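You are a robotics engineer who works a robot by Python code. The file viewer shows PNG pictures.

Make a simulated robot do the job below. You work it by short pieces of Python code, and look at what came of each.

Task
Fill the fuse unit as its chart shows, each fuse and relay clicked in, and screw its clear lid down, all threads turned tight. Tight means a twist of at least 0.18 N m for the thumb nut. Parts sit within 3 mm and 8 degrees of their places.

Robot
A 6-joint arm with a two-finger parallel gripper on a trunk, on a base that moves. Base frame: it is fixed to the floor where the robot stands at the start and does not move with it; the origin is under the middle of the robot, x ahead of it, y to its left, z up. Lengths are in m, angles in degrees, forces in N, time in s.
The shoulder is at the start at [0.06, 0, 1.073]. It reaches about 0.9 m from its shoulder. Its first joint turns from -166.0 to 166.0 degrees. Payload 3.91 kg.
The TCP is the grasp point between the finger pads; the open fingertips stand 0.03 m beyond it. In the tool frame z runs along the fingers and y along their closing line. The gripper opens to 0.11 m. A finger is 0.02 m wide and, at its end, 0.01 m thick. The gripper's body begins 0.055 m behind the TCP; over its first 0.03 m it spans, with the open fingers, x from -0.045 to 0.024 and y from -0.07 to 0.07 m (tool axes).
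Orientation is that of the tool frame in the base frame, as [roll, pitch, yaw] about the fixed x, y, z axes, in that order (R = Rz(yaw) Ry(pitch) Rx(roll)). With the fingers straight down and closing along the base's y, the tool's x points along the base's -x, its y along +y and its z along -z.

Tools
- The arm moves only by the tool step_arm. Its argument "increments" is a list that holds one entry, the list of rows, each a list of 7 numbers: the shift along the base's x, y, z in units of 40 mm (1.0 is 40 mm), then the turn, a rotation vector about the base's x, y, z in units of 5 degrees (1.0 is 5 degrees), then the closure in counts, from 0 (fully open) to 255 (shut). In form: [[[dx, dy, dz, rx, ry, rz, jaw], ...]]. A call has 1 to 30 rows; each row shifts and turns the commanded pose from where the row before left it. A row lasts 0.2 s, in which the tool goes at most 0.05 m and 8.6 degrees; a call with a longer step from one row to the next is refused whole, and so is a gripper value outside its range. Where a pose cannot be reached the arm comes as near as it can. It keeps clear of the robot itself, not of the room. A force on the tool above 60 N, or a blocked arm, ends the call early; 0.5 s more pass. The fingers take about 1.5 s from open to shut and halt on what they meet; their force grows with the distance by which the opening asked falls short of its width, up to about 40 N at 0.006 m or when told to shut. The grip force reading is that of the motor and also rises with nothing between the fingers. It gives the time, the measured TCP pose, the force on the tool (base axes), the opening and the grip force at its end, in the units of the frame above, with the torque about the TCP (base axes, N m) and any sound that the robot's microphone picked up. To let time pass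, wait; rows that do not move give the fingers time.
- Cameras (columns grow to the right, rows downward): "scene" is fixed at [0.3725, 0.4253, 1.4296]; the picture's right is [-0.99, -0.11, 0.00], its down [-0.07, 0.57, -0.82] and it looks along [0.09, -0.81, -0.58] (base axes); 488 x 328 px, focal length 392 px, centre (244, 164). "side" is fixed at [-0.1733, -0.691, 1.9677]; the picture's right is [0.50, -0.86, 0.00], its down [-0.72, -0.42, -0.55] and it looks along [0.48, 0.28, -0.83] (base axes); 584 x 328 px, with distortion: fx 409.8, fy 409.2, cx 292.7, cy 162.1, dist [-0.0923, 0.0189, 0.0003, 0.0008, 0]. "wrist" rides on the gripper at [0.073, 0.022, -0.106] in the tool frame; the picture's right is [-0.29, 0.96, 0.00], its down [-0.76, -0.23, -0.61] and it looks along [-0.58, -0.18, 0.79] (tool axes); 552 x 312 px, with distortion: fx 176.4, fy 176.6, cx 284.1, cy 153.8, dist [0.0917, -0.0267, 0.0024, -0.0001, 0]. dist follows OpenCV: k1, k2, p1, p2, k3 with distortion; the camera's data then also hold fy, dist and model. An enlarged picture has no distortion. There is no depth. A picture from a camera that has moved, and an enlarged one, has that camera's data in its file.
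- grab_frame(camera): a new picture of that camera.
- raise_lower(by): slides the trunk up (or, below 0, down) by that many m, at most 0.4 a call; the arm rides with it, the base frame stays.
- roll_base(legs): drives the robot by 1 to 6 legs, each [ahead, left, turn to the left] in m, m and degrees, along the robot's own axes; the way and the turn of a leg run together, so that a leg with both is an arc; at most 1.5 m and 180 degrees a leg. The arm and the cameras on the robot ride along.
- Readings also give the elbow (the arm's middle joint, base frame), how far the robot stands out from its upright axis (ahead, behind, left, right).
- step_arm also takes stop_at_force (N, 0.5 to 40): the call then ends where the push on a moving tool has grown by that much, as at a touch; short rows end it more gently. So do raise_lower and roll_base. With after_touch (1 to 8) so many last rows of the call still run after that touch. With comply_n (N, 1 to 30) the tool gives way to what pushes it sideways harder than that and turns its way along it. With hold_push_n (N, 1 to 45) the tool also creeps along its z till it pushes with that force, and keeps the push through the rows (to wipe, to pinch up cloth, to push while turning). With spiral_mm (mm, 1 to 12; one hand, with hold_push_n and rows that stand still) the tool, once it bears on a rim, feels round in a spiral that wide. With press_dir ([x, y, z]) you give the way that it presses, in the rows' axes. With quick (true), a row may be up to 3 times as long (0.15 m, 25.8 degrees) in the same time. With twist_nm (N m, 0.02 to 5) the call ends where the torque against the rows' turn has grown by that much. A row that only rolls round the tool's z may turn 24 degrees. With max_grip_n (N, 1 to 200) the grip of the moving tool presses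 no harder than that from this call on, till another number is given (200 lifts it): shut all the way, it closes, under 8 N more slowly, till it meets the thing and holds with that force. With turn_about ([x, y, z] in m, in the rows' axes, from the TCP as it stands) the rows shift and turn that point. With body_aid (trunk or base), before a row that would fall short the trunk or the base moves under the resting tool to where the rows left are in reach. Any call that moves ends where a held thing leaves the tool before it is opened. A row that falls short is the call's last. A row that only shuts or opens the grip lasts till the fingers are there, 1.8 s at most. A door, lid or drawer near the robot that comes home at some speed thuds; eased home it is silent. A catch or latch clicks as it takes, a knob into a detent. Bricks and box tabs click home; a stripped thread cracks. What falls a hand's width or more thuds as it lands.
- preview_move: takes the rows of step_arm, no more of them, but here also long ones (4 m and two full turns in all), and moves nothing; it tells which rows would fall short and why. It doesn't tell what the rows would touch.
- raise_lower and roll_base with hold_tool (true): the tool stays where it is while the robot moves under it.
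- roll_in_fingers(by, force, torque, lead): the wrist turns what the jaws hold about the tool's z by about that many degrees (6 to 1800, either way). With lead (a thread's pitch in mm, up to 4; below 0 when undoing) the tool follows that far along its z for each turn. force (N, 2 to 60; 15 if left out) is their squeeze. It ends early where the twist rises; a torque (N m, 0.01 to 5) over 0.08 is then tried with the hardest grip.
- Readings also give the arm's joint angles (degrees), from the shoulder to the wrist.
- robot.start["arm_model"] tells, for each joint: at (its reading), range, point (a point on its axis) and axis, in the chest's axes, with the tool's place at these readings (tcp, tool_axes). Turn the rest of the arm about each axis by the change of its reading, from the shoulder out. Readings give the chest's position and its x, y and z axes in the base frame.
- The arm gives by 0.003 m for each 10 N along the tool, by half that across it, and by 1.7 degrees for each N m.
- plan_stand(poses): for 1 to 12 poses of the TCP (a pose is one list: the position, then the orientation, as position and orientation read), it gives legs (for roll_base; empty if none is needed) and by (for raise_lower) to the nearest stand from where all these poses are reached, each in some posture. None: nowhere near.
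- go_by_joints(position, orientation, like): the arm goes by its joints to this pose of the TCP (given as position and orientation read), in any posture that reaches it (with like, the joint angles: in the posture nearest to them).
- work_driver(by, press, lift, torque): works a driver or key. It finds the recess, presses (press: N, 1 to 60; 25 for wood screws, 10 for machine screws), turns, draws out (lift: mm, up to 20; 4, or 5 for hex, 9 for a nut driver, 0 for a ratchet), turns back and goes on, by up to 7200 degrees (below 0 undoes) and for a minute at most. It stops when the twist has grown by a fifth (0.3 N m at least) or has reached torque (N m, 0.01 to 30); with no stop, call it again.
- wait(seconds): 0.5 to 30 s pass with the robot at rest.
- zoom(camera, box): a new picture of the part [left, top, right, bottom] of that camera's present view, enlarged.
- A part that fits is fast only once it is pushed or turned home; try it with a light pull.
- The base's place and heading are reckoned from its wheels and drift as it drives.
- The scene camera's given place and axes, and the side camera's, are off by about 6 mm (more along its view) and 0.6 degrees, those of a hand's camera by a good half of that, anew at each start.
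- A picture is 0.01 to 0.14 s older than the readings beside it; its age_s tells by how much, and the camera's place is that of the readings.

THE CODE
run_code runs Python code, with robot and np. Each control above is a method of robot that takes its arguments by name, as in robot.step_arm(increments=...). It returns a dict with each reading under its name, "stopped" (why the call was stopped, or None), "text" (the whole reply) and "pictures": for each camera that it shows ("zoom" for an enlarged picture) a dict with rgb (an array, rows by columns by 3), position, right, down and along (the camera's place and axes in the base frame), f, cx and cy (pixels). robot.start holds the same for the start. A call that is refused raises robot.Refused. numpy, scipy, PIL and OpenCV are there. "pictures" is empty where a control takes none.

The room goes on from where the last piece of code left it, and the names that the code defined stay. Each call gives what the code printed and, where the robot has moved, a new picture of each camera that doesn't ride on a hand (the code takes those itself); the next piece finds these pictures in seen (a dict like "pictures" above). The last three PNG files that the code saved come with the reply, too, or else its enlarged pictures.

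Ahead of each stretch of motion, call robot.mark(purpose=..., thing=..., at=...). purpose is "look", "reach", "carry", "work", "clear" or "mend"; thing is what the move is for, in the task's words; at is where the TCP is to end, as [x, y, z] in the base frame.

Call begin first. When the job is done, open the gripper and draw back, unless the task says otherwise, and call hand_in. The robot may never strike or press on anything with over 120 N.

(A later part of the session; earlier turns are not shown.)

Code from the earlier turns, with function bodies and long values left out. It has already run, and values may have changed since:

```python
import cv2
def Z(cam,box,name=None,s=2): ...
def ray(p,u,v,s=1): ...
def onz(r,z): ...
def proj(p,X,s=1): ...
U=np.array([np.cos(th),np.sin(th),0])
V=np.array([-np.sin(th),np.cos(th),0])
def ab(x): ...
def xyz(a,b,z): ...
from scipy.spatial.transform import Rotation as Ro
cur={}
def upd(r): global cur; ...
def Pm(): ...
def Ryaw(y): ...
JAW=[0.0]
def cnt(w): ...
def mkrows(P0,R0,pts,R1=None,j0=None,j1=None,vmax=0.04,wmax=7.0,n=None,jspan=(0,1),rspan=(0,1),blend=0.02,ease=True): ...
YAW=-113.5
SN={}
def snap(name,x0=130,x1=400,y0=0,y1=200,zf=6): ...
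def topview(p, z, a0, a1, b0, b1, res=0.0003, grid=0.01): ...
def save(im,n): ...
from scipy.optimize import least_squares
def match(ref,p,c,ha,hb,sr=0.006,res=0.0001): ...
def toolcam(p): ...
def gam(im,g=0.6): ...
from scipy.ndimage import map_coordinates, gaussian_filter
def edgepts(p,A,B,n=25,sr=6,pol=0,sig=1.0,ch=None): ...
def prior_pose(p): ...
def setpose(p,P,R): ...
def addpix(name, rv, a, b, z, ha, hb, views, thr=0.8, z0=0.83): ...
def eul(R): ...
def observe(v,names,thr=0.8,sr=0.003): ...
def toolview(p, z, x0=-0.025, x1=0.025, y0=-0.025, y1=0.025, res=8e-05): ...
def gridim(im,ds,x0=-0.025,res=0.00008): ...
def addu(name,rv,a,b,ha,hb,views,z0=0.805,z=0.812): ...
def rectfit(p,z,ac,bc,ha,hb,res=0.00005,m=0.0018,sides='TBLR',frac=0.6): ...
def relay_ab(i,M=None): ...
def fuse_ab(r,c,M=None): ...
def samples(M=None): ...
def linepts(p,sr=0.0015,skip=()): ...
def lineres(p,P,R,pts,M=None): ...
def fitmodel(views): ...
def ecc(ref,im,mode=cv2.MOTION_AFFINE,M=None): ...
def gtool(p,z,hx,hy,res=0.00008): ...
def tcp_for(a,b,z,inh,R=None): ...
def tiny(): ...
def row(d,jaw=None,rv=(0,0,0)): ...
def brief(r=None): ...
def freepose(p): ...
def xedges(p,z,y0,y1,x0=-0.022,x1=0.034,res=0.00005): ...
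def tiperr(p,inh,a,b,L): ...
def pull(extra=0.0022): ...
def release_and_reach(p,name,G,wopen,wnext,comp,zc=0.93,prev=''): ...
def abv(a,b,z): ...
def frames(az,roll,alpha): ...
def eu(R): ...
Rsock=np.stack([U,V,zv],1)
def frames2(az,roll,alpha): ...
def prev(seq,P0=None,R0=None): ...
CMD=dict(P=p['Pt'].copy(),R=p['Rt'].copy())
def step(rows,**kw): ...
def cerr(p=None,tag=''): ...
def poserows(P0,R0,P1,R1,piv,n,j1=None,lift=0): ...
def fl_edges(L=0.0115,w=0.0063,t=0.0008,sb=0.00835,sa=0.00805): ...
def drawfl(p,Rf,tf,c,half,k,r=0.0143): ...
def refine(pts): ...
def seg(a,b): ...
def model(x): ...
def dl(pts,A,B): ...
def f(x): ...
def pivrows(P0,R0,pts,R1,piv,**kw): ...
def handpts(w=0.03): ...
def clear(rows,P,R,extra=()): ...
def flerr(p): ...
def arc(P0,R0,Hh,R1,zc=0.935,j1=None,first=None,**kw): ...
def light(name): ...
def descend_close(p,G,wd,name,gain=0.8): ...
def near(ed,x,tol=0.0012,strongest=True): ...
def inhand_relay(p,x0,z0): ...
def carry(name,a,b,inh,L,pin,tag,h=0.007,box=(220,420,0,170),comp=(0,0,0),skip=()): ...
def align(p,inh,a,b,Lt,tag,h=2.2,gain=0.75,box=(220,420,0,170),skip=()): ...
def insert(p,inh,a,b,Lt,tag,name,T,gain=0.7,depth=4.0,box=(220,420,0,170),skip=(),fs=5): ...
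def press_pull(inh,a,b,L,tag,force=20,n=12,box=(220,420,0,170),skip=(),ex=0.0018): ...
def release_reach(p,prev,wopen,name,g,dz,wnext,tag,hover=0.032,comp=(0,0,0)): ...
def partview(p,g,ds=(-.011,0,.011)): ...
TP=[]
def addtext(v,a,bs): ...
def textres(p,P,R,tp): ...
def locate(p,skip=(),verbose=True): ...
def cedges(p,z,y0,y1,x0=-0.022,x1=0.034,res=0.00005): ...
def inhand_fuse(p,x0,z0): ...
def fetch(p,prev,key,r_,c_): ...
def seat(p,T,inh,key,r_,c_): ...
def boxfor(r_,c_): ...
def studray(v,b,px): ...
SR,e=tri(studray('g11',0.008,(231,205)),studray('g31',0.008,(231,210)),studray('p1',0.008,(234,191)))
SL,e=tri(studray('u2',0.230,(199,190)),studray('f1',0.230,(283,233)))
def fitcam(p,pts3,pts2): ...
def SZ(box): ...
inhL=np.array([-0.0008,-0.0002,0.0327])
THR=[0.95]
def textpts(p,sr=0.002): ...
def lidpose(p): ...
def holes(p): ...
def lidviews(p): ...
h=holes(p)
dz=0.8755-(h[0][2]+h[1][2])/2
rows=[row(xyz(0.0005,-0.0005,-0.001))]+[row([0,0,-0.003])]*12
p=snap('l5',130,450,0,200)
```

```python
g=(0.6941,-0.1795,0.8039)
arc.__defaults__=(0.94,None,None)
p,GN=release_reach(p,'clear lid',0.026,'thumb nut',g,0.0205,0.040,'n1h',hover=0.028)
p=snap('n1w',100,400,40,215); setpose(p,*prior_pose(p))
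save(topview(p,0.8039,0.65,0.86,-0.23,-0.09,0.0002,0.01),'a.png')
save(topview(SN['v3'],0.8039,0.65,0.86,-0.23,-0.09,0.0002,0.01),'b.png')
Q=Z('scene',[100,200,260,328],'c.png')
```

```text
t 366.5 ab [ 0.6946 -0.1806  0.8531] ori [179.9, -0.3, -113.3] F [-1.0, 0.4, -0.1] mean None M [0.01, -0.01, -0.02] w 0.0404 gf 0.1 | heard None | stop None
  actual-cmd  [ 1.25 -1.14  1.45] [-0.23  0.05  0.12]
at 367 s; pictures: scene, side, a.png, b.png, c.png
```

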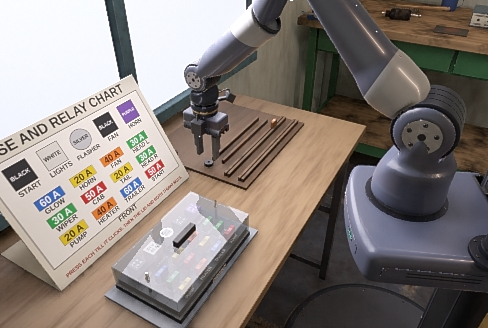

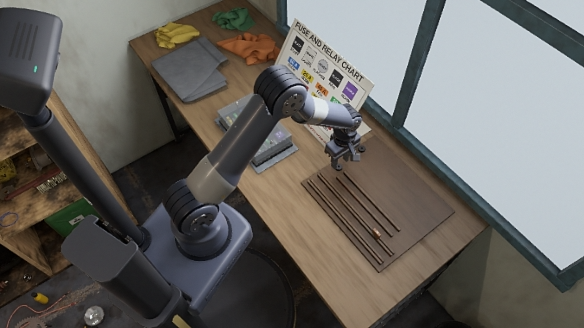

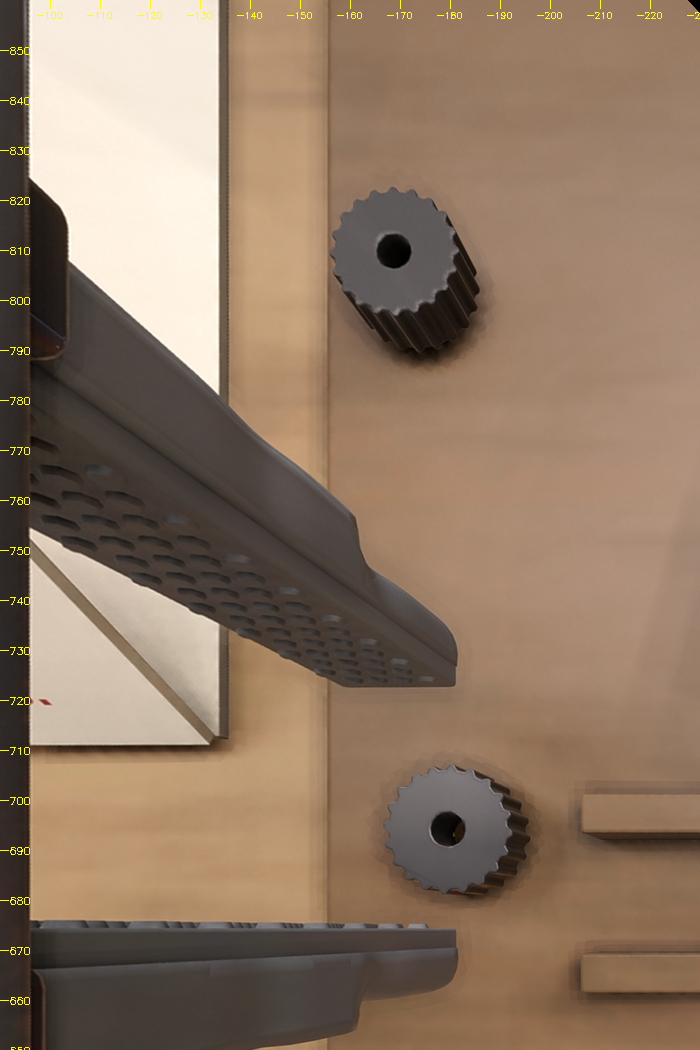

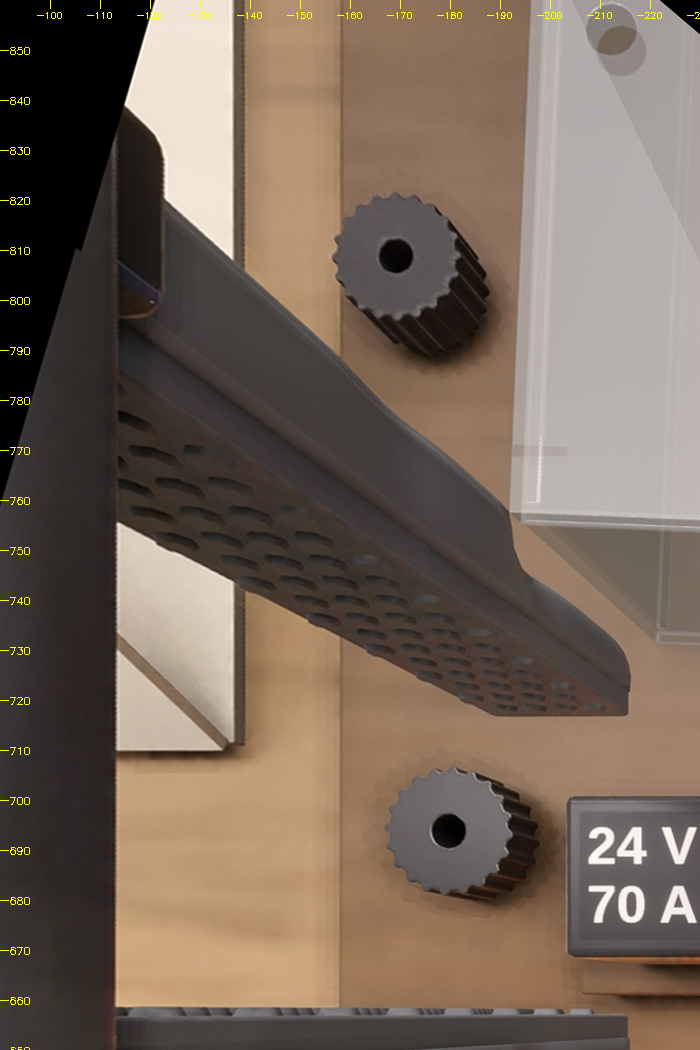

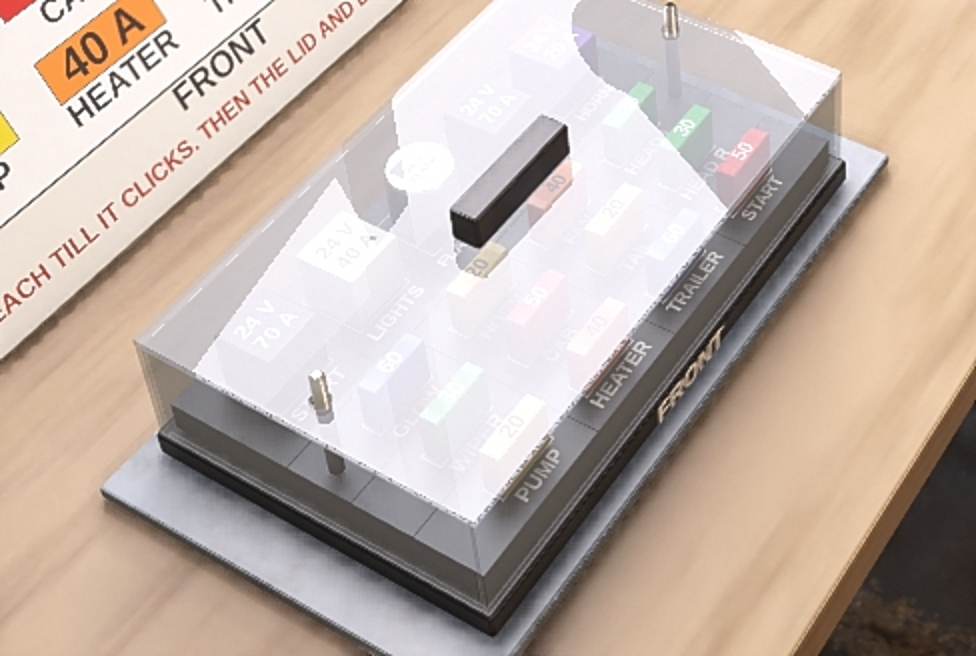

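```python
p=SN['n1w']; GN=xyz(0.6943,-0.1796,0.8252)
d=GN-p['Pt']; d[:2]*=0.7; rv=-xyz(*eul(p['Rt']))*0.5
fr=np.array([0.15,0.22,0.22,0.2,0.13,0.08]); lat=np.array([0.6,0.4,0,0,0,0]); j=np.linspace(JAW[0],cnt(0.034),7)[1:]
r=step([row(np.r_[d[:2]*l,d[2]*f],jj,rv*l) for f,l,jj in zip(fr,lat,j)],stop_at_force=4); brief()
p=snap('n1g',240,340,70,165); setpose(p,*prior_pose(p)); print(ab(p['Pt']-GN)*1000,eul(p['Rt']))
def nutfit(p,z,show=None):
    res=0.00005; im=toolview(p,z,-0.016,0.016,-0.016,0.016,res); gy=gaussian_filter(im.astype(np.float32).mean(2),2)
    sm=gaussian_filter(gy,30); sub=sm[200:440,200:440]; cy,cx=np.unravel_index(sub.argmin(),sub.shape); c=np.array([cx+200.,cy+200.]); rr=np.arange(45,100,0.5)
    for it in range(3):
        P=[]
        for a in np.radians(np.arange(0,360,10)):
            d=np.array([np.cos(a),np.sin(a)]); q=c+rr[:,None]*d; pr=np.gradient(map_coordinates(gy,[q[:,1],q[:,0]],order=1)); P.append(q[pr.argmax()])
        P=np.array(P); s=least_squares(lambda x:np.hypot(*(P-x[:2]).T)-x[2],np.r_[c,70],loss='cauchy'); c=s.x[:2]
    x,y=(c+0.5)*res-0.016; print('nut hole at z=%.4f: x %.2f y %.2f dia %.2f mm'%(z,x*1000,y*1000,s.x[2]*res*2000))
    if show:
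        im=gam(im); cv2.circle(im,tuple(np.round(c).astype(int)),int(round(s.x[2])),(255,0,0),1); save(gridim(im,(-0.0125,0,0.0125),-0.016,res),show)
    return np.array([x,y,z])
nh=nutfit(p,p['Pt'][2]-0.8039,'a.png')
```

```text
t 368.4 ab [ 0.6932 -0.1799  0.8244] ori [-180.0, -0.1, -113.3] F [-0.9, -0.2, 0.5] mean None M [-0.03, -0.01, -0.01] w 0.0336 gf 0.1 | heard None | stop None
[-1.1815 -0.3832 -0.5511] [-0.0834 -0.0095  0.0919]
nut hole at z=0.0207: x -0.36 y -0.30 dia 6.82 mm
at 368 s; pictures: scene, side, a.png
```

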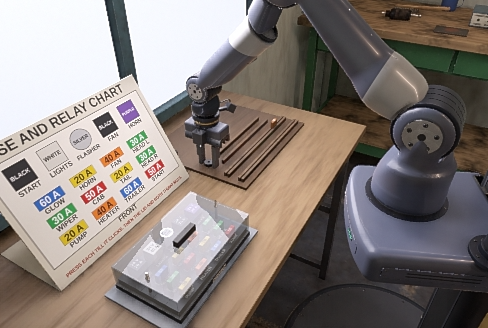

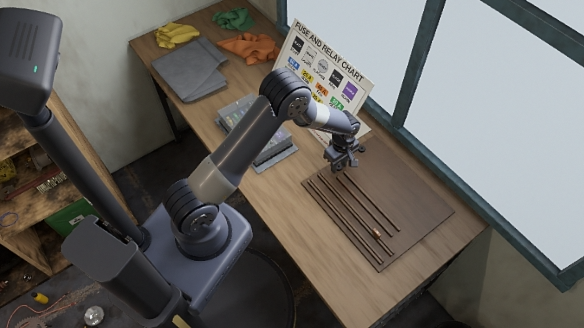

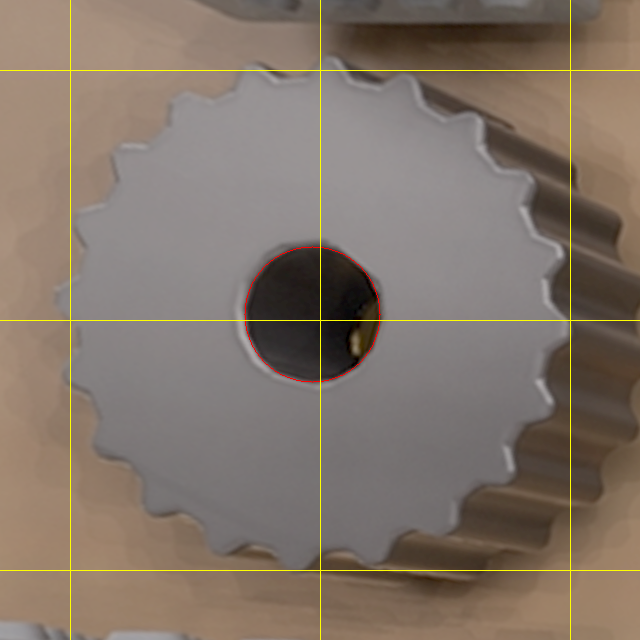

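```python
r=step([row([0,0,0],255)]); brief()
p=snap('n1c',240,340,70,165); setpose(p,*prior_pose(p)); cerr(p)
nh=nutfit(p,p['Pt'][2]-0.8039); HN=0.011
TN=tcp_for(*ab(SR)[:2],0.8669+nh[2]+HN,nh)
robot.mark(purpose='carry',thing='thumb nut to the right stud',at=list(TN))
P0=CMD['P'].copy(); Hh=TN+[0,0,0.007]; top=Hh+[0,0,0.012]
rows=mkrows(P0,CMD['R'],[np.r_[P0[:2],0.935],np.r_[Hh[:2],0.94],top],Ryaw(YAW),blend=0.04,vmax=0.035)+[row([0,0,-z]) for z in(0.007,0.004,0.001)]
r=step(rows); brief(); print(r['joint angles'])
p=snap('n1a',140,420,40,200); setpose(p,*prior_pose(p))
save(topview(p,0.8669,0.50,0.60,-0.03,0.08,0.00012,0.01),'a.png')
try: locate(p)
except AssertionError: print('few landmarks')
cerr(p); nh=nutfit(p,nh[2])
def nuterr(p,S): return ab(p['Pt']+p['Rt']@(nh+[0,0,HN])-S)*1000
print('nut bottom - stud top',nuterr(p,SR))
Q=Z('scene',[196,178,236,218],'b.png',1)
```

```text
t 369.0 ab [ 0.6947 -0.1789  0.824 ] ori [179.9, -0.1, -113.3] F [-0.2, 0.0, 0.3] mean [-0.02, 0.14, -0.06] M [0.0, 0.02, -0.01] w 0.0246 gf 39.9 | heard None | stop None
  actual-cmd  [1.03 0.26 0.87] [-0.19  0.14  0.12]
nut hole at z=0.0207: x 0.88 y 0.06 dia 6.83 mm
t 372.2 ab [0.5482 0.0062 0.9052] ori [179.9, -0.1, -113.3] F [0.6, -0.8, -1.3] mean None M [0.04, 0.02, -0.02] w 0.0246 gf 40.4 | heard None | stop None
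[-3.5, 37.2, 0.0, 101.0, -0.1, 41.8, -63.6]
n1a text 10 lines 0 ok 20 med 0.016 pose [0.5468 0.0057 0.9058] [-0.02  0.    0.14] vs prior [-0.7 -0.4  0.1]
  actual-cmd  [-0.85 -2.36  0.2 ] [-0.02  0.    0.14]
nut hole at z=0.0207: x 0.88 y 0.04 dia 6.85 mm
nut bottom - stud top [-0.8317 -2.366   7.2168]
at 372 s; pictures: scene, side, a.png, b.png
```

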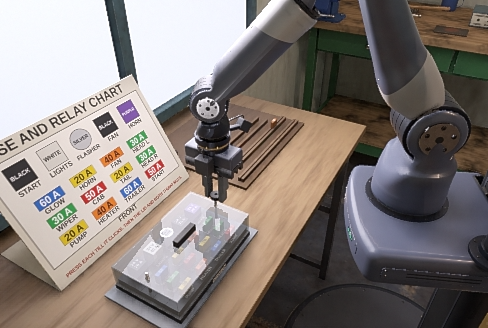

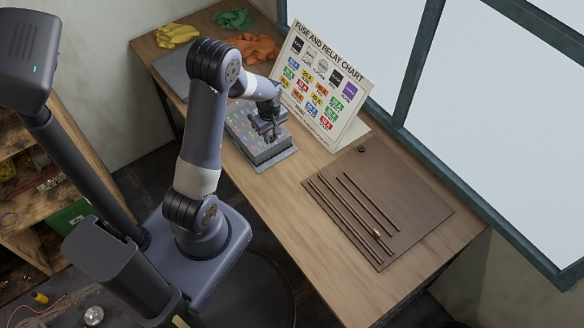

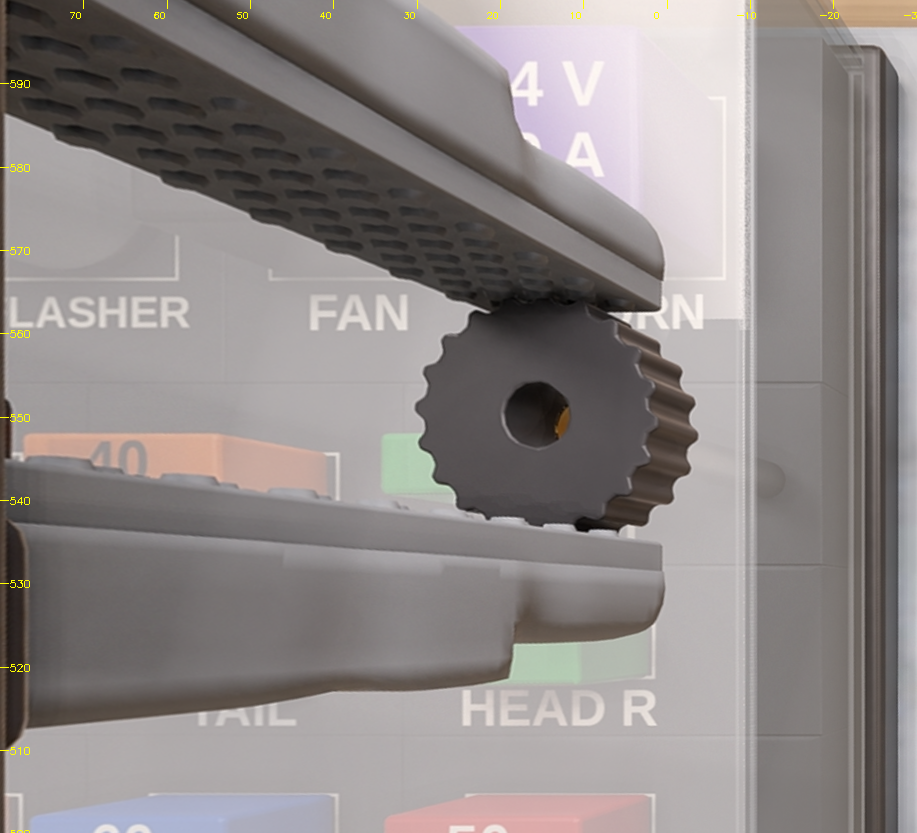

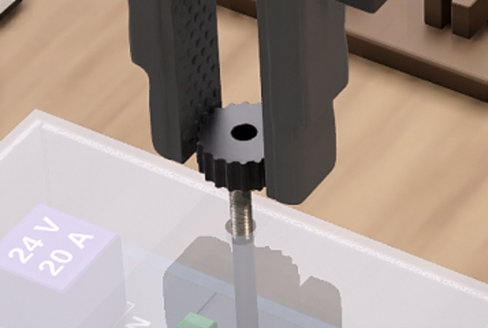

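```python
e=nuterr(p,SR); d=-xyz(e[0]*0.8,e[1]*0.8,0)/1000
rows=[row(d*0.7+[0,0,-0.002]),row(d*0.3+[0,0,-0.002])]+[row([0,0,-0.0015])]*10
r=step(rows,stop_at_force=4); brief()
p=snap('n1b',140,420,40,200); locate(p); nutfit(p,nh[2]); print('nut bottom - stud top',nuterr(p,SR))
Q=Z('scene',[196,183,236,223],'b.png')
```

```text
t 374.0 ab [0.5476 0.0085 0.8981] ori [179.9, -0.2, -113.5] F [-1.9, -1.9, -0.1] mean None M [-0.08, 0.05, -0.04] w 0.0246 gf 39.6 | heard None | stop stopped in row 6: the force on the tool changed by as much as was asked; the commanded pose now lies on the row's line, as far along as the tool got
n1b text 8 lines 0 ok 16 med 0.019 pose [0.5479 0.0085 0.899 ] [-0.15  0.05  0.13] vs prior [ 0.7  0.2 -0.5]
nut hole at z=0.0207: x 0.88 y 0.03 dia 6.85 mm
nut bottom - stud top [0.3201 0.3362 0.4276]
at 374 s; pictures: scene, side, b.png
```

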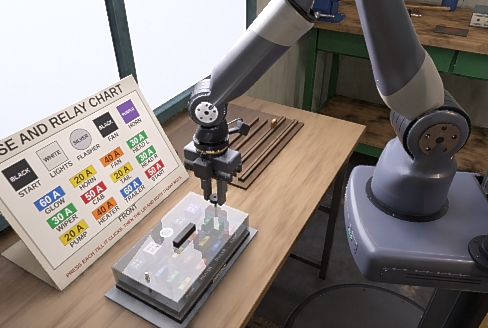

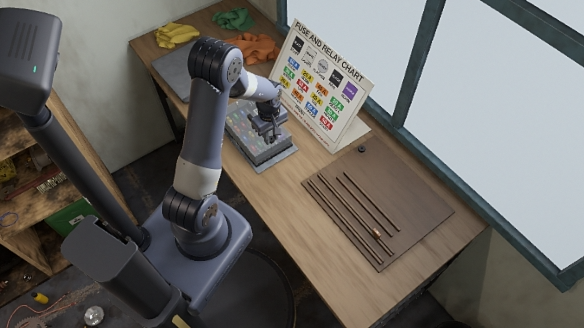

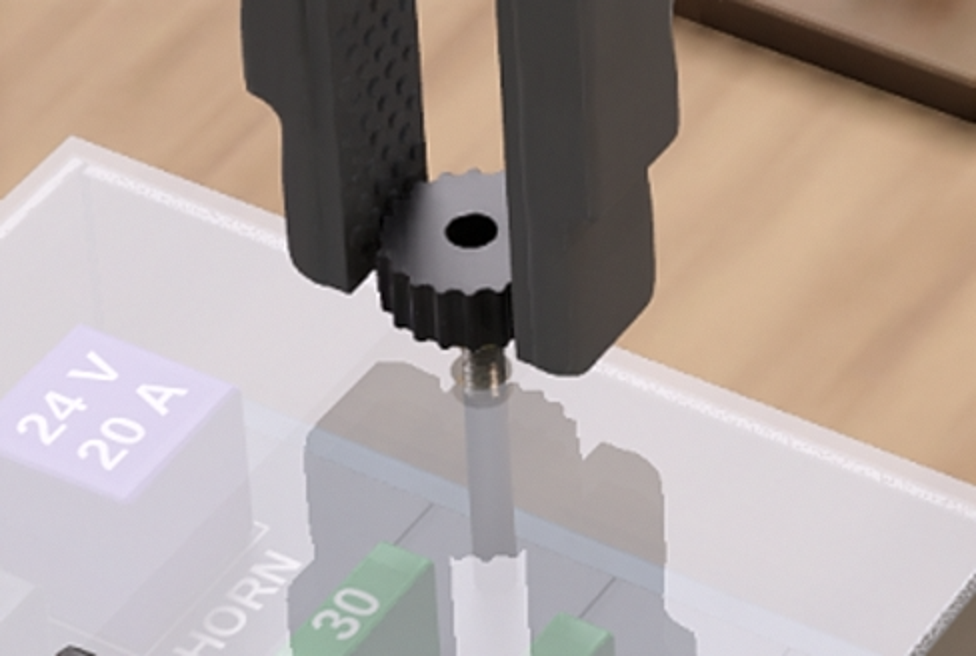

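```python
robot.mark(purpose='work',thing='thumb nut on the right stud',at=list(Pm()-[0,0,0.012]))
z0=p['Pt'][2]; ta=p['Rt']@np.array([nh[0],nh[1],0])
rows=[row([0,0,0])]+[row([0,0,0],rv=(0,0,-a)) for a in(10,20,22,22,22,22,22,20,12,8)]
r=step(rows,hold_push_n=4,twist_nm=0.15,turn_about=[float(v) for v in ta]); print(r['text'])
p=snap('n1d',120,440,0,200); setpose(p,*prior_pose(p))
try: locate(p)
except AssertionError: print('few landmarks')
nutfit(p,nh[2]); print('nut bottom - stud top',nuterr(p,SR))
Q=Z('scene',[196,183,236,223],'b.png',1)
```

```text
time_s: 376.8
position: [0.504, -0.2111, 0.8918]
orientation: [-179.7, 0.2, 66.4]
wrist_force: [-2.8, -1.4, 1.2]
moment: [-0.04, 0.03, 0.0]
width: 0.0246
grasp_force: 40.1
joint angles: [-3.5, 39.2, 0.0, 100.7, 0.0, 40.4, 116.5]
elbow: [0.3147, -0.2223, 1.3741]
joints allow a turn about the tool's z of: [50.0, -290.0]
trunk travel left (down, up): [-0.513, 0.077]
robot x, y, heading: [0.0481, -0.2312, -0.6]
stands out: [0.533, 0.296, 0.296, 0.296]
chest position: [0.0471, -0.231, 1.0724]
chest axes: [[0.9999, -0.0103, -0.0005], [0.0103, 0.9999, -0.0004], [0.0005, 0.0004, 1.0]]
n1d text 6 lines 0 ok 12 med 0.014 pose [0.5474 0.0063 0.8926] [  -0.43   -0.16 -179.97] vs prior [ 0.4 -0.7 -0.2]
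few landmarks
nut hole at z=0.0207: x 0.81 y 0.10 dia 6.83 mm
nut bottom - stud top [-0.2365 -0.0681 -6.045 ]
at 377 s; pictures: scene, side, b.png
```

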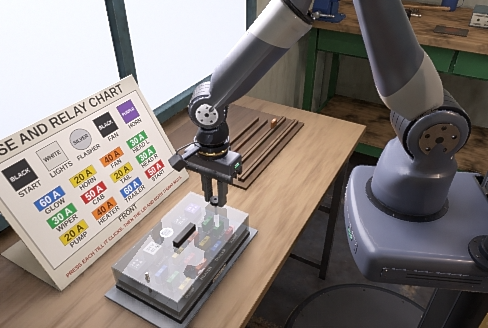

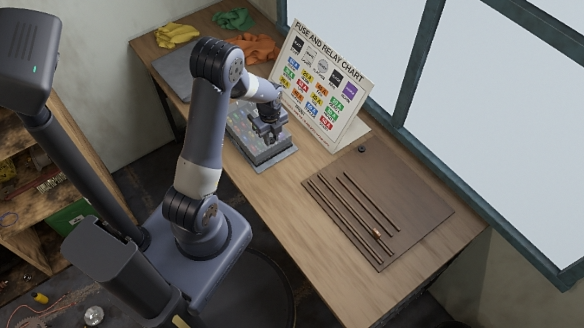

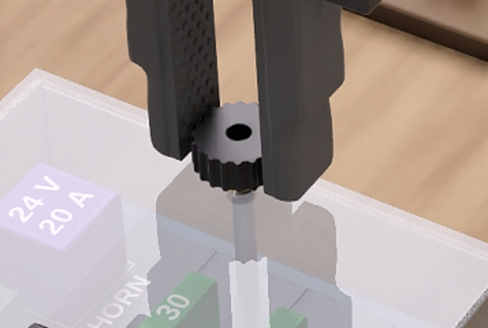

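```python
ta=p['Rt']@np.array([nh[0],nh[1],0])
rows=[row([0,0,0])]*2+[row([0,0,0],rv=(0,0,-a)) for a in(8,12,12,8)]+[row([0,0,0])]
r=step(rows,hold_push_n=5,twist_nm=0.15,turn_about=[float(v) for v in ta]); brief()
p=snap('n1e',120,440,0,200); setpose(p,*prior_pose(p))
try: locate(p)
except AssertionError: print('few landmarks')
nutfit(p,nh[2]); print('nut bottom - stud top',nuterr(p,SR))
Q=Z('scene',[196,183,236,223],'b.png',1)
```

```text
t 378.4 ab [0.5459 0.0075 0.8917] ori [-179.8, 0.4, 26.7] F [-1.6, -0.2, 3.8] mean None M [0.02, 0.05, 0.02] w 0.0246 gf 40.3 | heard None | stop None
n1e text 0 lines 1 ok 1 med 0.002 pose [0.5469 0.0066 0.8928] [  0.37   0.13 140.2 ] vs prior [0.6 0.  0. ]
few landmarks
nut hole at z=0.0207: x 0.82 y 0.08 dia 6.76 mm
nut bottom - stud top [-0.2906  0.0712 -5.7863]
at 378 s; pictures: scene, side, b.png
```

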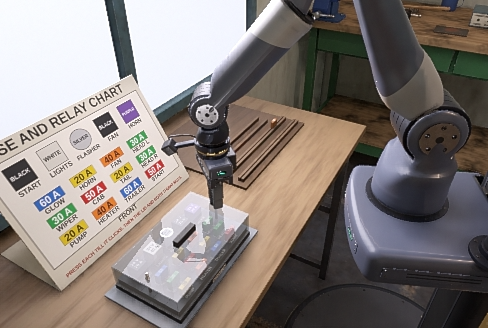

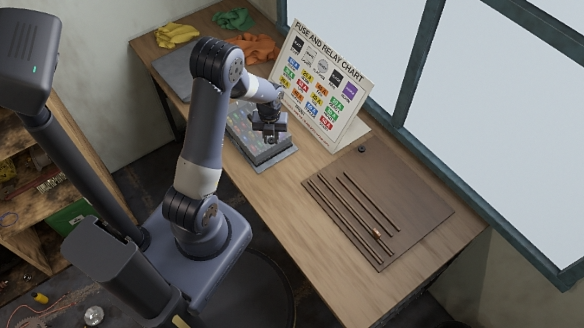

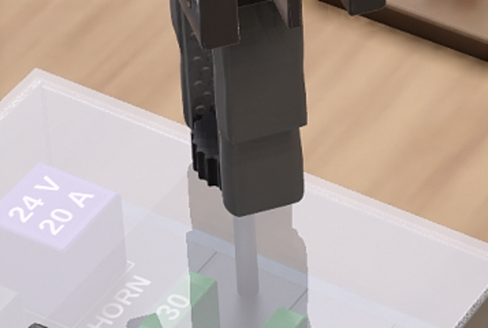

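```python
def nutz(S,tag=None):
    c=proj(robot.start['pictures']['scene'],S); q=SZ([c[0]-18,c[1]-12,c[0]+18,c[1]+14]); im=cv2.resize(q['rgb'],None,fx=2,fy=2,interpolation=cv2.INTER_CUBIC)
    for z in np.arange(0.862,0.8761,0.002):
        u,v=proj(q,np.r_[S[:2],z],2); cv2.circle(im,(int(round(u)),int(round(v))),1,(255,0,0),-1); cv2.putText(im,'%.0f'%(z*1000),(int(u)+8,int(v)+3),0,0.35,(255,255,0),1)
    save(im,tag or 'b.png')
r=upd(robot.roll_in_fingers(by=720,force=15,torque=0.3,lead=1.0)); print(r['text']); JAW[0]=cnt(cur['width'])
p=snap('n1f',200,380,40,190); setpose(p,*prior_pose(p)); print(ab(p['Pt']))
nutfit(p,0.0207,'a.png'); nutz(SR)
```

```text
time_s: 433.9
position: [0.5059, -0.2109, 0.8896]
orientation: [179.7, -0.1, -153.6]
wrist_force: [0.9, 1.0, 0.2]
mean force: [0.05, -0.19, -0.05]
moment: [0.0, 0.02, 0.0]
width: 0.0389
grasp_force: 0.1
joint angles: [-3.4, 39.6, 0.0, 100.7, 0.6, 40.0, -24.0]
elbow: [0.3146, -0.2233, 1.3707]
trunk travel left (down, up): [-0.513, 0.077]
robot x, y, heading: [0.0481, -0.2312, -0.6]
stands out: [0.509, 0.296, 0.296, 0.296]
chest position: [0.0474, -0.2309, 1.0724]
chest axes: [[0.9999, -0.0104, -0.0007], [0.0104, 0.9999, -0.0005], [0.0008, 0.0005, 1.0]]
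fingers rolled: 720.0
strokes: 6
[0.5483 0.0082 0.8898]
nut hole at z=0.0207: x 0.36 y 0.28 dia 7.14 mm
at 434 s; pictures: scene, side, a.png, b.png
```

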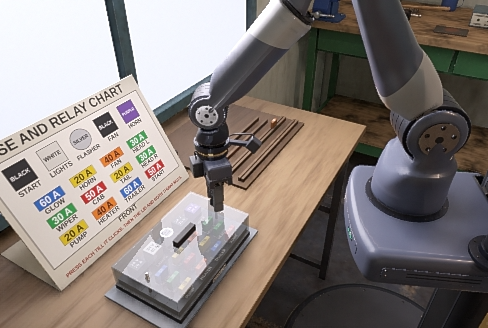

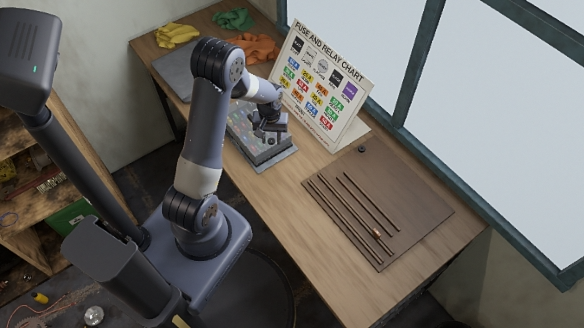

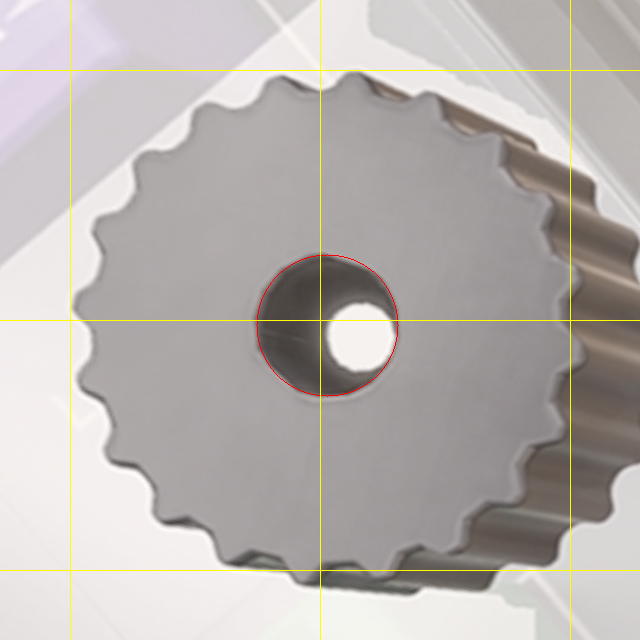

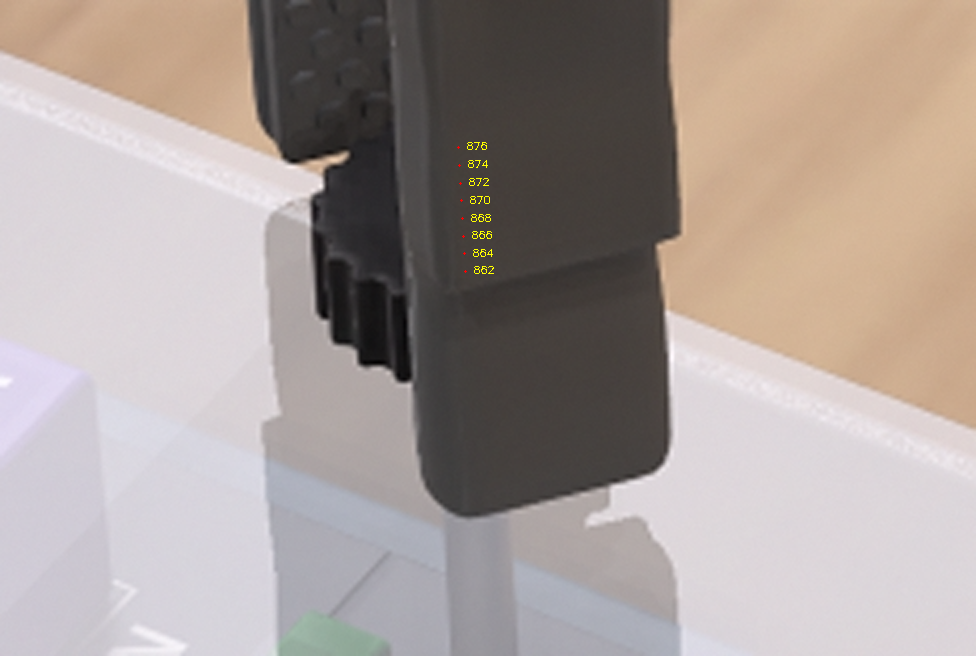

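```python
r=upd(robot.roll_in_fingers(by=1800,force=15,torque=0.3,lead=1.0)); print(r['text']); JAW[0]=cnt(cur['width'])
p=snap('n1h2',200,380,40,190); setpose(p,*prior_pose(p)); print(ab(p['Pt']))
nutfit(p,0.0207,'a.png'); nutz(SR)
```

```text
time_s: 492.9
position: [0.5058, -0.2111, 0.8887]
orientation: [179.8, -0.9, 178.6]
wrist_force: [-0.2, -0.9, 0.0]
mean force: [-0.04, -0.04, -0.12]
moment: [0.0, 0.02, 0.02]
width: 0.0395
grasp_force: 0.1
joint angles: [-3.4, 39.9, 0.0, 100.3, 0.4, 40.5, 3.9]
elbow: [0.3168, -0.2207, 1.372]
trunk travel left (down, up): [-0.513, 0.077]
robot x, y, heading: [0.0481, -0.2312, -0.6]
stands out: [0.511, 0.296, 0.296, 0.296]
chest position: [0.0474, -0.2309, 1.0724]
chest axes: [[0.9999, -0.0103, -0.0008], [0.0103, 0.9999, -0.0005], [0.0008, 0.0005, 1.0]]
fingers rolled: 740.0
strokes: 7
stopped: the twist at the wrist rose to the torque asked for
[0.5479 0.0078 0.8892]
nut hole at z=0.0207: x 0.78 y 0.15 dia 7.10 mm
at 493 s; pictures: scene, side, a.png, b.png
```

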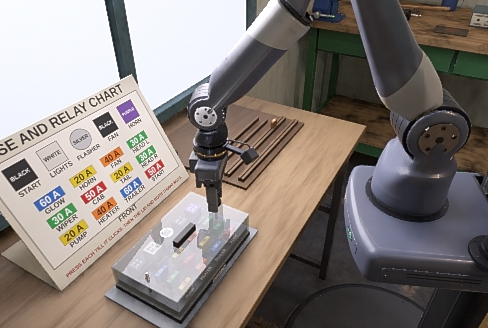

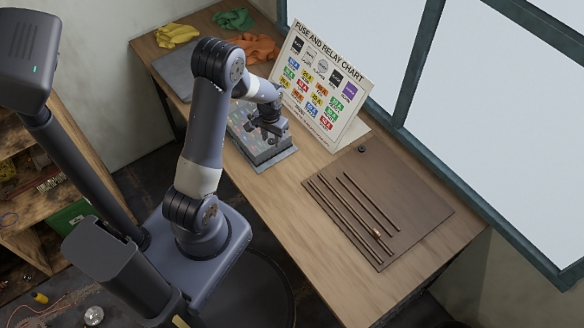

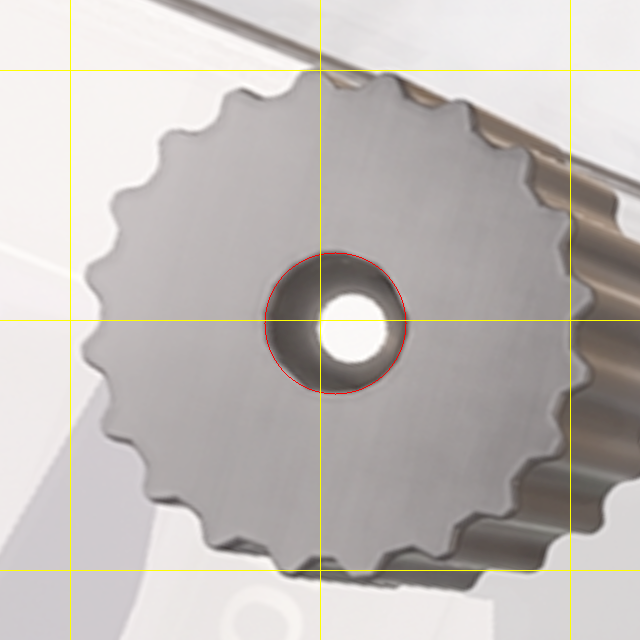

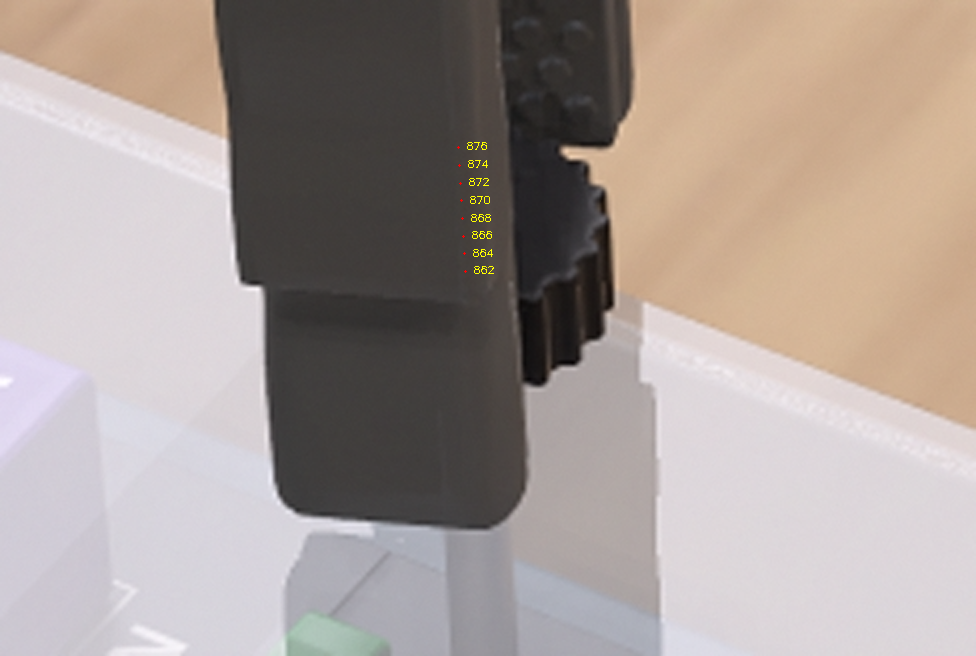

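```python
def chartdist(rows,P,R,w=0.04):
    hp=np.vstack([handpts(w)]+[[[0.055*np.cos(a),0.055*np.sin(a),z]] for a in np.radians(np.arange(0,360,15)) for z in(-0.155,-0.18,-0.205,-0.23,-0.255)])
    A=np.array([0.711,0.781]); B=np.array([0.866,1.046]); out=[]
    for w_ in rows:
        P=P+np.array(w_[:3])*0.04; R=Ro.from_rotvec(np.array(w_[3:6])*5,degrees=True).as_matrix()@R
        X=(hp@R.T+P)@Rsock; q=X[:,[0,2]]; t=np.clip((q-A)@(B-A)/((B-A)@(B-A)),0,1); d2=np.linalg.norm(q-A-t[:,None]*(B-A),axis=1)
        out.append(np.hypot(d2,np.clip(-0.119-X[:,1],0,None)).min())
    return np.array(out)
LEAN=9
RN2=Ro.from_rotvec(U*LEAN,degrees=True).as_matrix()@Ryaw(YAW); print(ab(-RN2[:,2]))
N2=xyz(0.8093,-0.169,0.8039); pivN=np.array([0,0,0.0255])       # pad point that meets the middle of the knurl
GN2=N2-[0,0,0.0042]-RN2@pivN
P0,R0=p['Pt'].copy(),p['Rt'].copy(); CMD.update(P=P0.copy(),R=R0.copy())
H2=GN2-0.028*RN2[:,2]; top=H2-0.02*RN2[:,2]
rows=mkrows(P0,R0,[np.r_[P0[:2],0.95],xyz(0.70,-0.21,0.94),xyz(0.808,-0.195,0.915),top],RN2,j1=cnt(0.04),rspan=(0.1,0.75),blend=0.035,vmax=0.034)+[row(RN2[:,2]*z,cnt(0.04)) for z in(0.009,0.007,0.003,0.001)]
print(len(rows),np.round(chartdist(rows,P0,R0),3),chartdist([row([0,0,0])],GN2,RN2)); print(robot.preview_move(increments=[rows])['text']); tiny()
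```

```text
[ 0.     -0.1564  0.9877]
22 [0.168 0.18  0.183 0.168 0.151 0.135 0.119 0.104 0.092 0.087 0.087 0.083 0.072 0.057 0.042 0.034 0.028 0.027 0.026 0.024 0.023 0.023] [0.0208]
every row is in reach
at 493 s; pictures: scene, side
```

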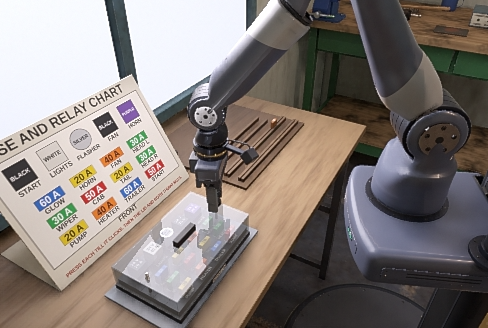

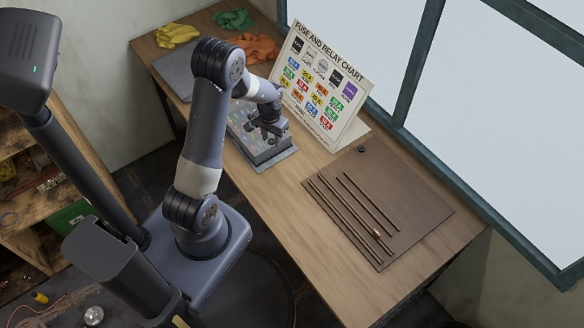

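```python
robot.mark(purpose='reach',thing='second thumb nut',at=list(GN2))
r=step(rows); brief(); print(r['joint angles'])
p=snap('n2h',240,340,50,165); setpose(p,*prior_pose(p)); cerr(p)
save(gridim(gam(topview(p,0.8039,0.8093-.02,0.8093+.02,-0.169-.02,-0.169+.02,0.00008,0)),(-0.0125,0,0.0125),-0.02),'a.png')
nutz(SR,'b.png')
Q=Z('side',[320,100,400,180],'c.png')
```

```text
t 498.3 ab [ 0.8098 -0.1787  0.8515] ori [179.7, 9.1, -113.2] F [-1.0, 0.4, -0.7] mean None M [0.0, 0.0, -0.01] w 0.0395 gf 0.0 | heard None | stop None
[26.6, 69.6, 0.0, 46.1, 10.1, 65.3, -98.3]
  actual-cmd  [-0.25 -1.93 -1.02] [0.11 0.26 0.38]
at 498 s; pictures: scene, side, a.png, b.png, c.png
```

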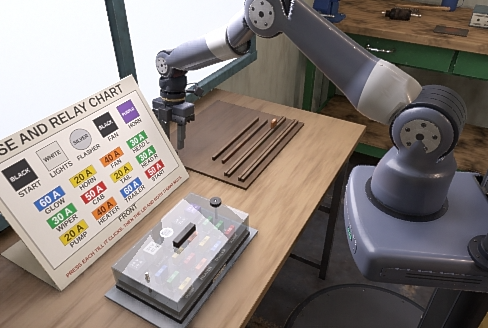

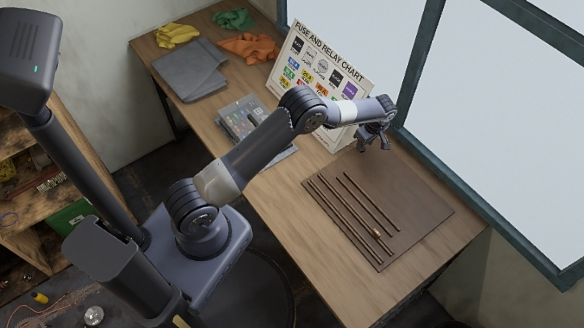

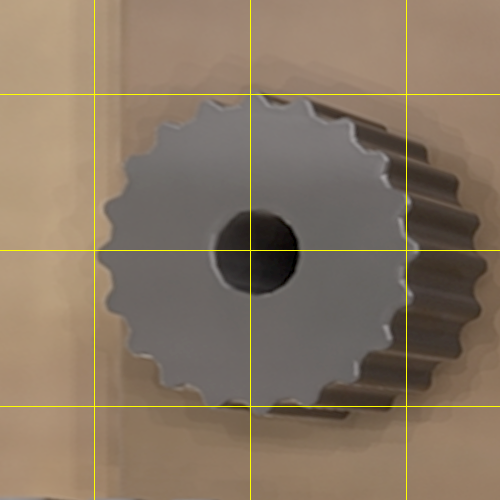

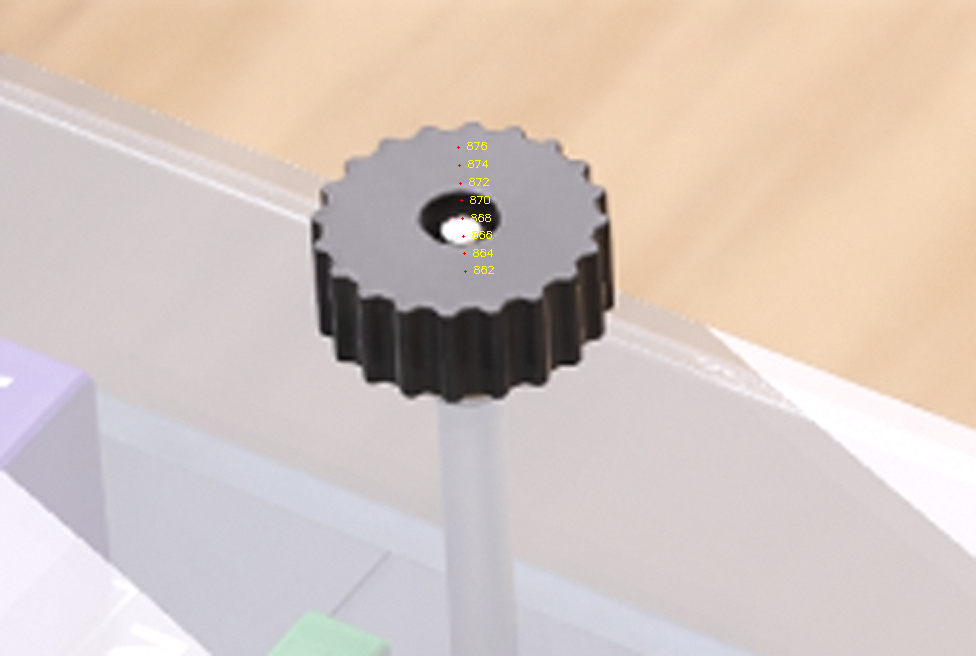

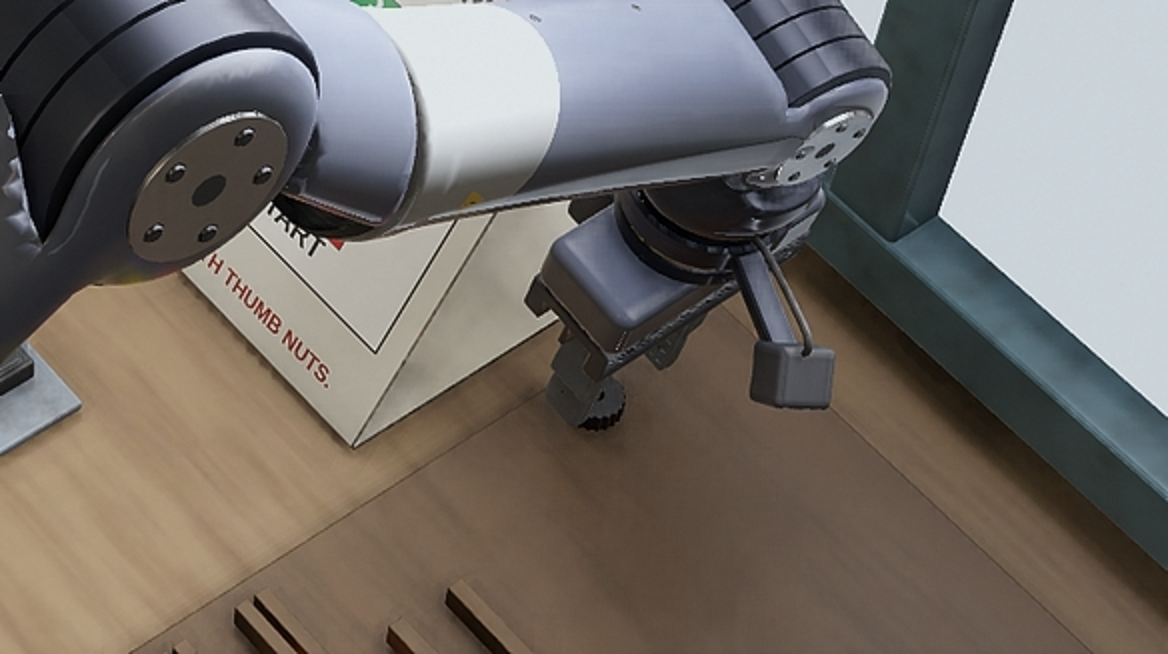

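```python
G=GN2-0.0004*V; d=G-p['Pt']; dz=d@RN2[:,2]; dl_=(d-dz*RN2[:,2])*0.7; rv=Ro.from_matrix(RN2@p['Rt'].T).as_rotvec(degrees=True)*0.5
j=np.linspace(JAW[0],cnt(0.034),7)[1:]
r=step([row(dl_*l+dz*f*RN2[:,2],jj,rv*l) for f,l,jj in zip(fr,lat,j)],stop_at_force=4); brief(); print(ab(Pm()-G)*1000)
assert not r['stopped'] and abs((Pm()-G)[2])<0.003
r=step([row([0,0,0],255)]); brief()
p=snap('n2c',240,340,70,165); setpose(p,*prior_pose(p)); cerr(p); print(ab(p['Pt']-G)*1000)
save(gridim(gam(topview(p,0.8039,0.8093-.02,0.8093+.02,-0.169-.02,-0.169+.02,0.00006,0)),(-0.0125,0,0.0125),-0.02,0.00006),'a.png')
```

```text
t 500.3 ab [ 0.8104 -0.171   0.824 ] ori [179.8, 9.3, -113.4] F [1.0, 0.0, 0.3] mean None M [-0.03, 0.0, 0.02] w 0.0337 gf 0.1 | heard None | stop None
[ 1.1151  2.3559 -0.8861]
t 500.9 ab [ 0.8105 -0.1715  0.824 ] ori [-179.9, 9.0, -113.5] F [-1.0, -0.5, -0.6] mean [-0.07, -0.14, 0.18] M [-0.02, 0.02, 0.0] w 0.0243 gf 40.1 | heard None | stop None
  actual-cmd  [ 1.03 -0.23 -1.73] [0.05 0.07 0.22]
[ 1.203   1.2034 -0.7894]
at 501 s; pictures: scene, side, a.png
```

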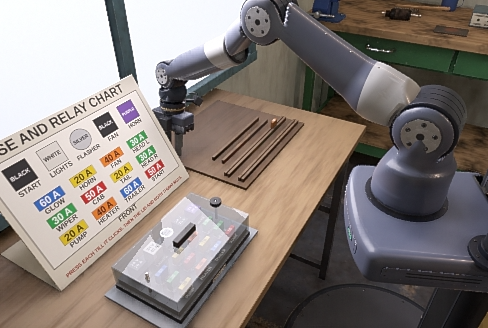

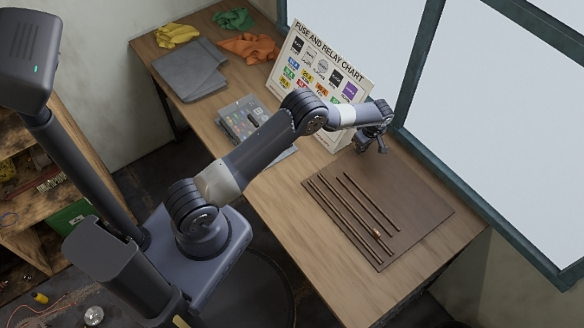

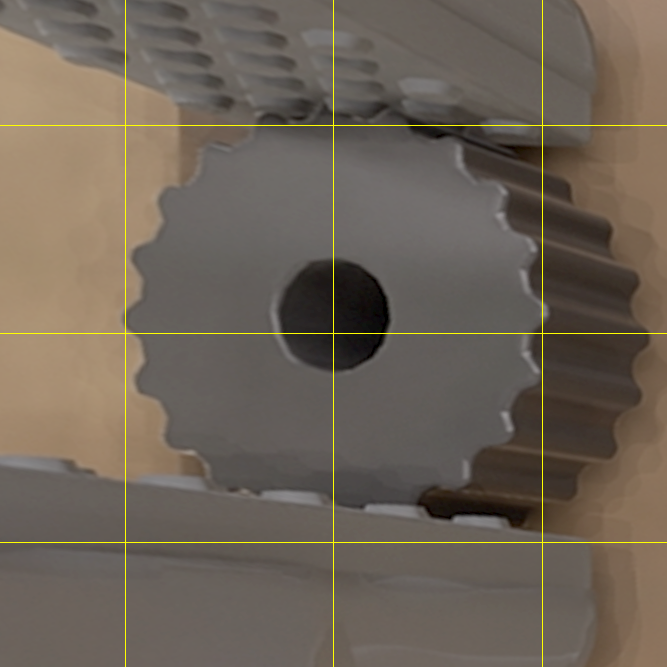

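```python
HN=0.014
Xn=xyz(0.8104,-0.1691,0.8039); Rg=p['Rt'].copy(); tb=Rg.T@(Xn-[0,0,HN]-p['Pt']); print(tb)
TN=SL-Rg@tb; Hh=TN+[0,0,0.006]
robot.mark(purpose='carry',thing='second thumb nut to the left stud',at=list(TN))
P0=CMD['P'].copy()
rows=mkrows(P0,CMD['R'],[P0-0.07*Rg[:,2],xyz(0.66,-0.19,0.945),np.r_[Hh[:2],0.955],Hh+[0,0,0.012]],None,blend=0.04,vmax=0.04)+[row([0,0,-z]) for z in(0.007,0.004,0.001)]
cd=chartdist(rows,P0,CMD['R'],0.025); print(len(rows),np.round(cd,3)); assert cd.min()>0.018
r=step(rows); brief()
p=snap('n2a',160,420,0,190); locate(p); cerr(p)
def nuterr2(p): return ab(p['Pt']+p['Rt']@tb-SL)*1000, ab(Ro.from_matrix(p['Rt']@Rg.T).as_rotvec(degrees=True))
print(nuterr2(p))
def nutcheck(p):
    X=ab(p['Pt']+p['Rt']@(tb+Rg.T@[0,0,HN])); return gridim(gam(topview(p,X[2],X[0]-.02,X[0]+.02,X[1]-.02,X[1]+.02,0.00008,0)),(-0.0125,0,0.0125),-0.02)
save(nutcheck(p),'a.png'); Q=Z('scene',[127,250,167,290],'b.png',1)
```

```text
[0.0023 0.0001 0.0343]
22 [0.019 0.025 0.03  0.052 0.067 0.093 0.104 0.109 0.118 0.127 0.137 0.146 0.155 0.164 0.174 0.183 0.189 0.18  0.176 0.172 0.17  0.169]
t 506.2 ab [0.5467 0.2293 0.9056] ori [-179.9, 9.0, -113.5] F [0.1, -0.4, -0.5] mean None M [-0.01, -0.01, -0.02] w 0.0243 gf 39.6 | heard None | stop None
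n2a text 10 lines 0 ok 19 med 0.013 pose [0.5472 0.2281 0.9061] [ 9.1  -0.07  0.08] vs prior [-0.1 -0.6 -0.1]
  actual-cmd  [-0.43  0.23 -1.03] [0.16 0.06 0.26]
(array([-0.4246,  0.2869,  4.9785]), array([ 0.1032, -0.012 ,  0.033 ]))
at 506 s; pictures: scene, side, a.png, b.png
```

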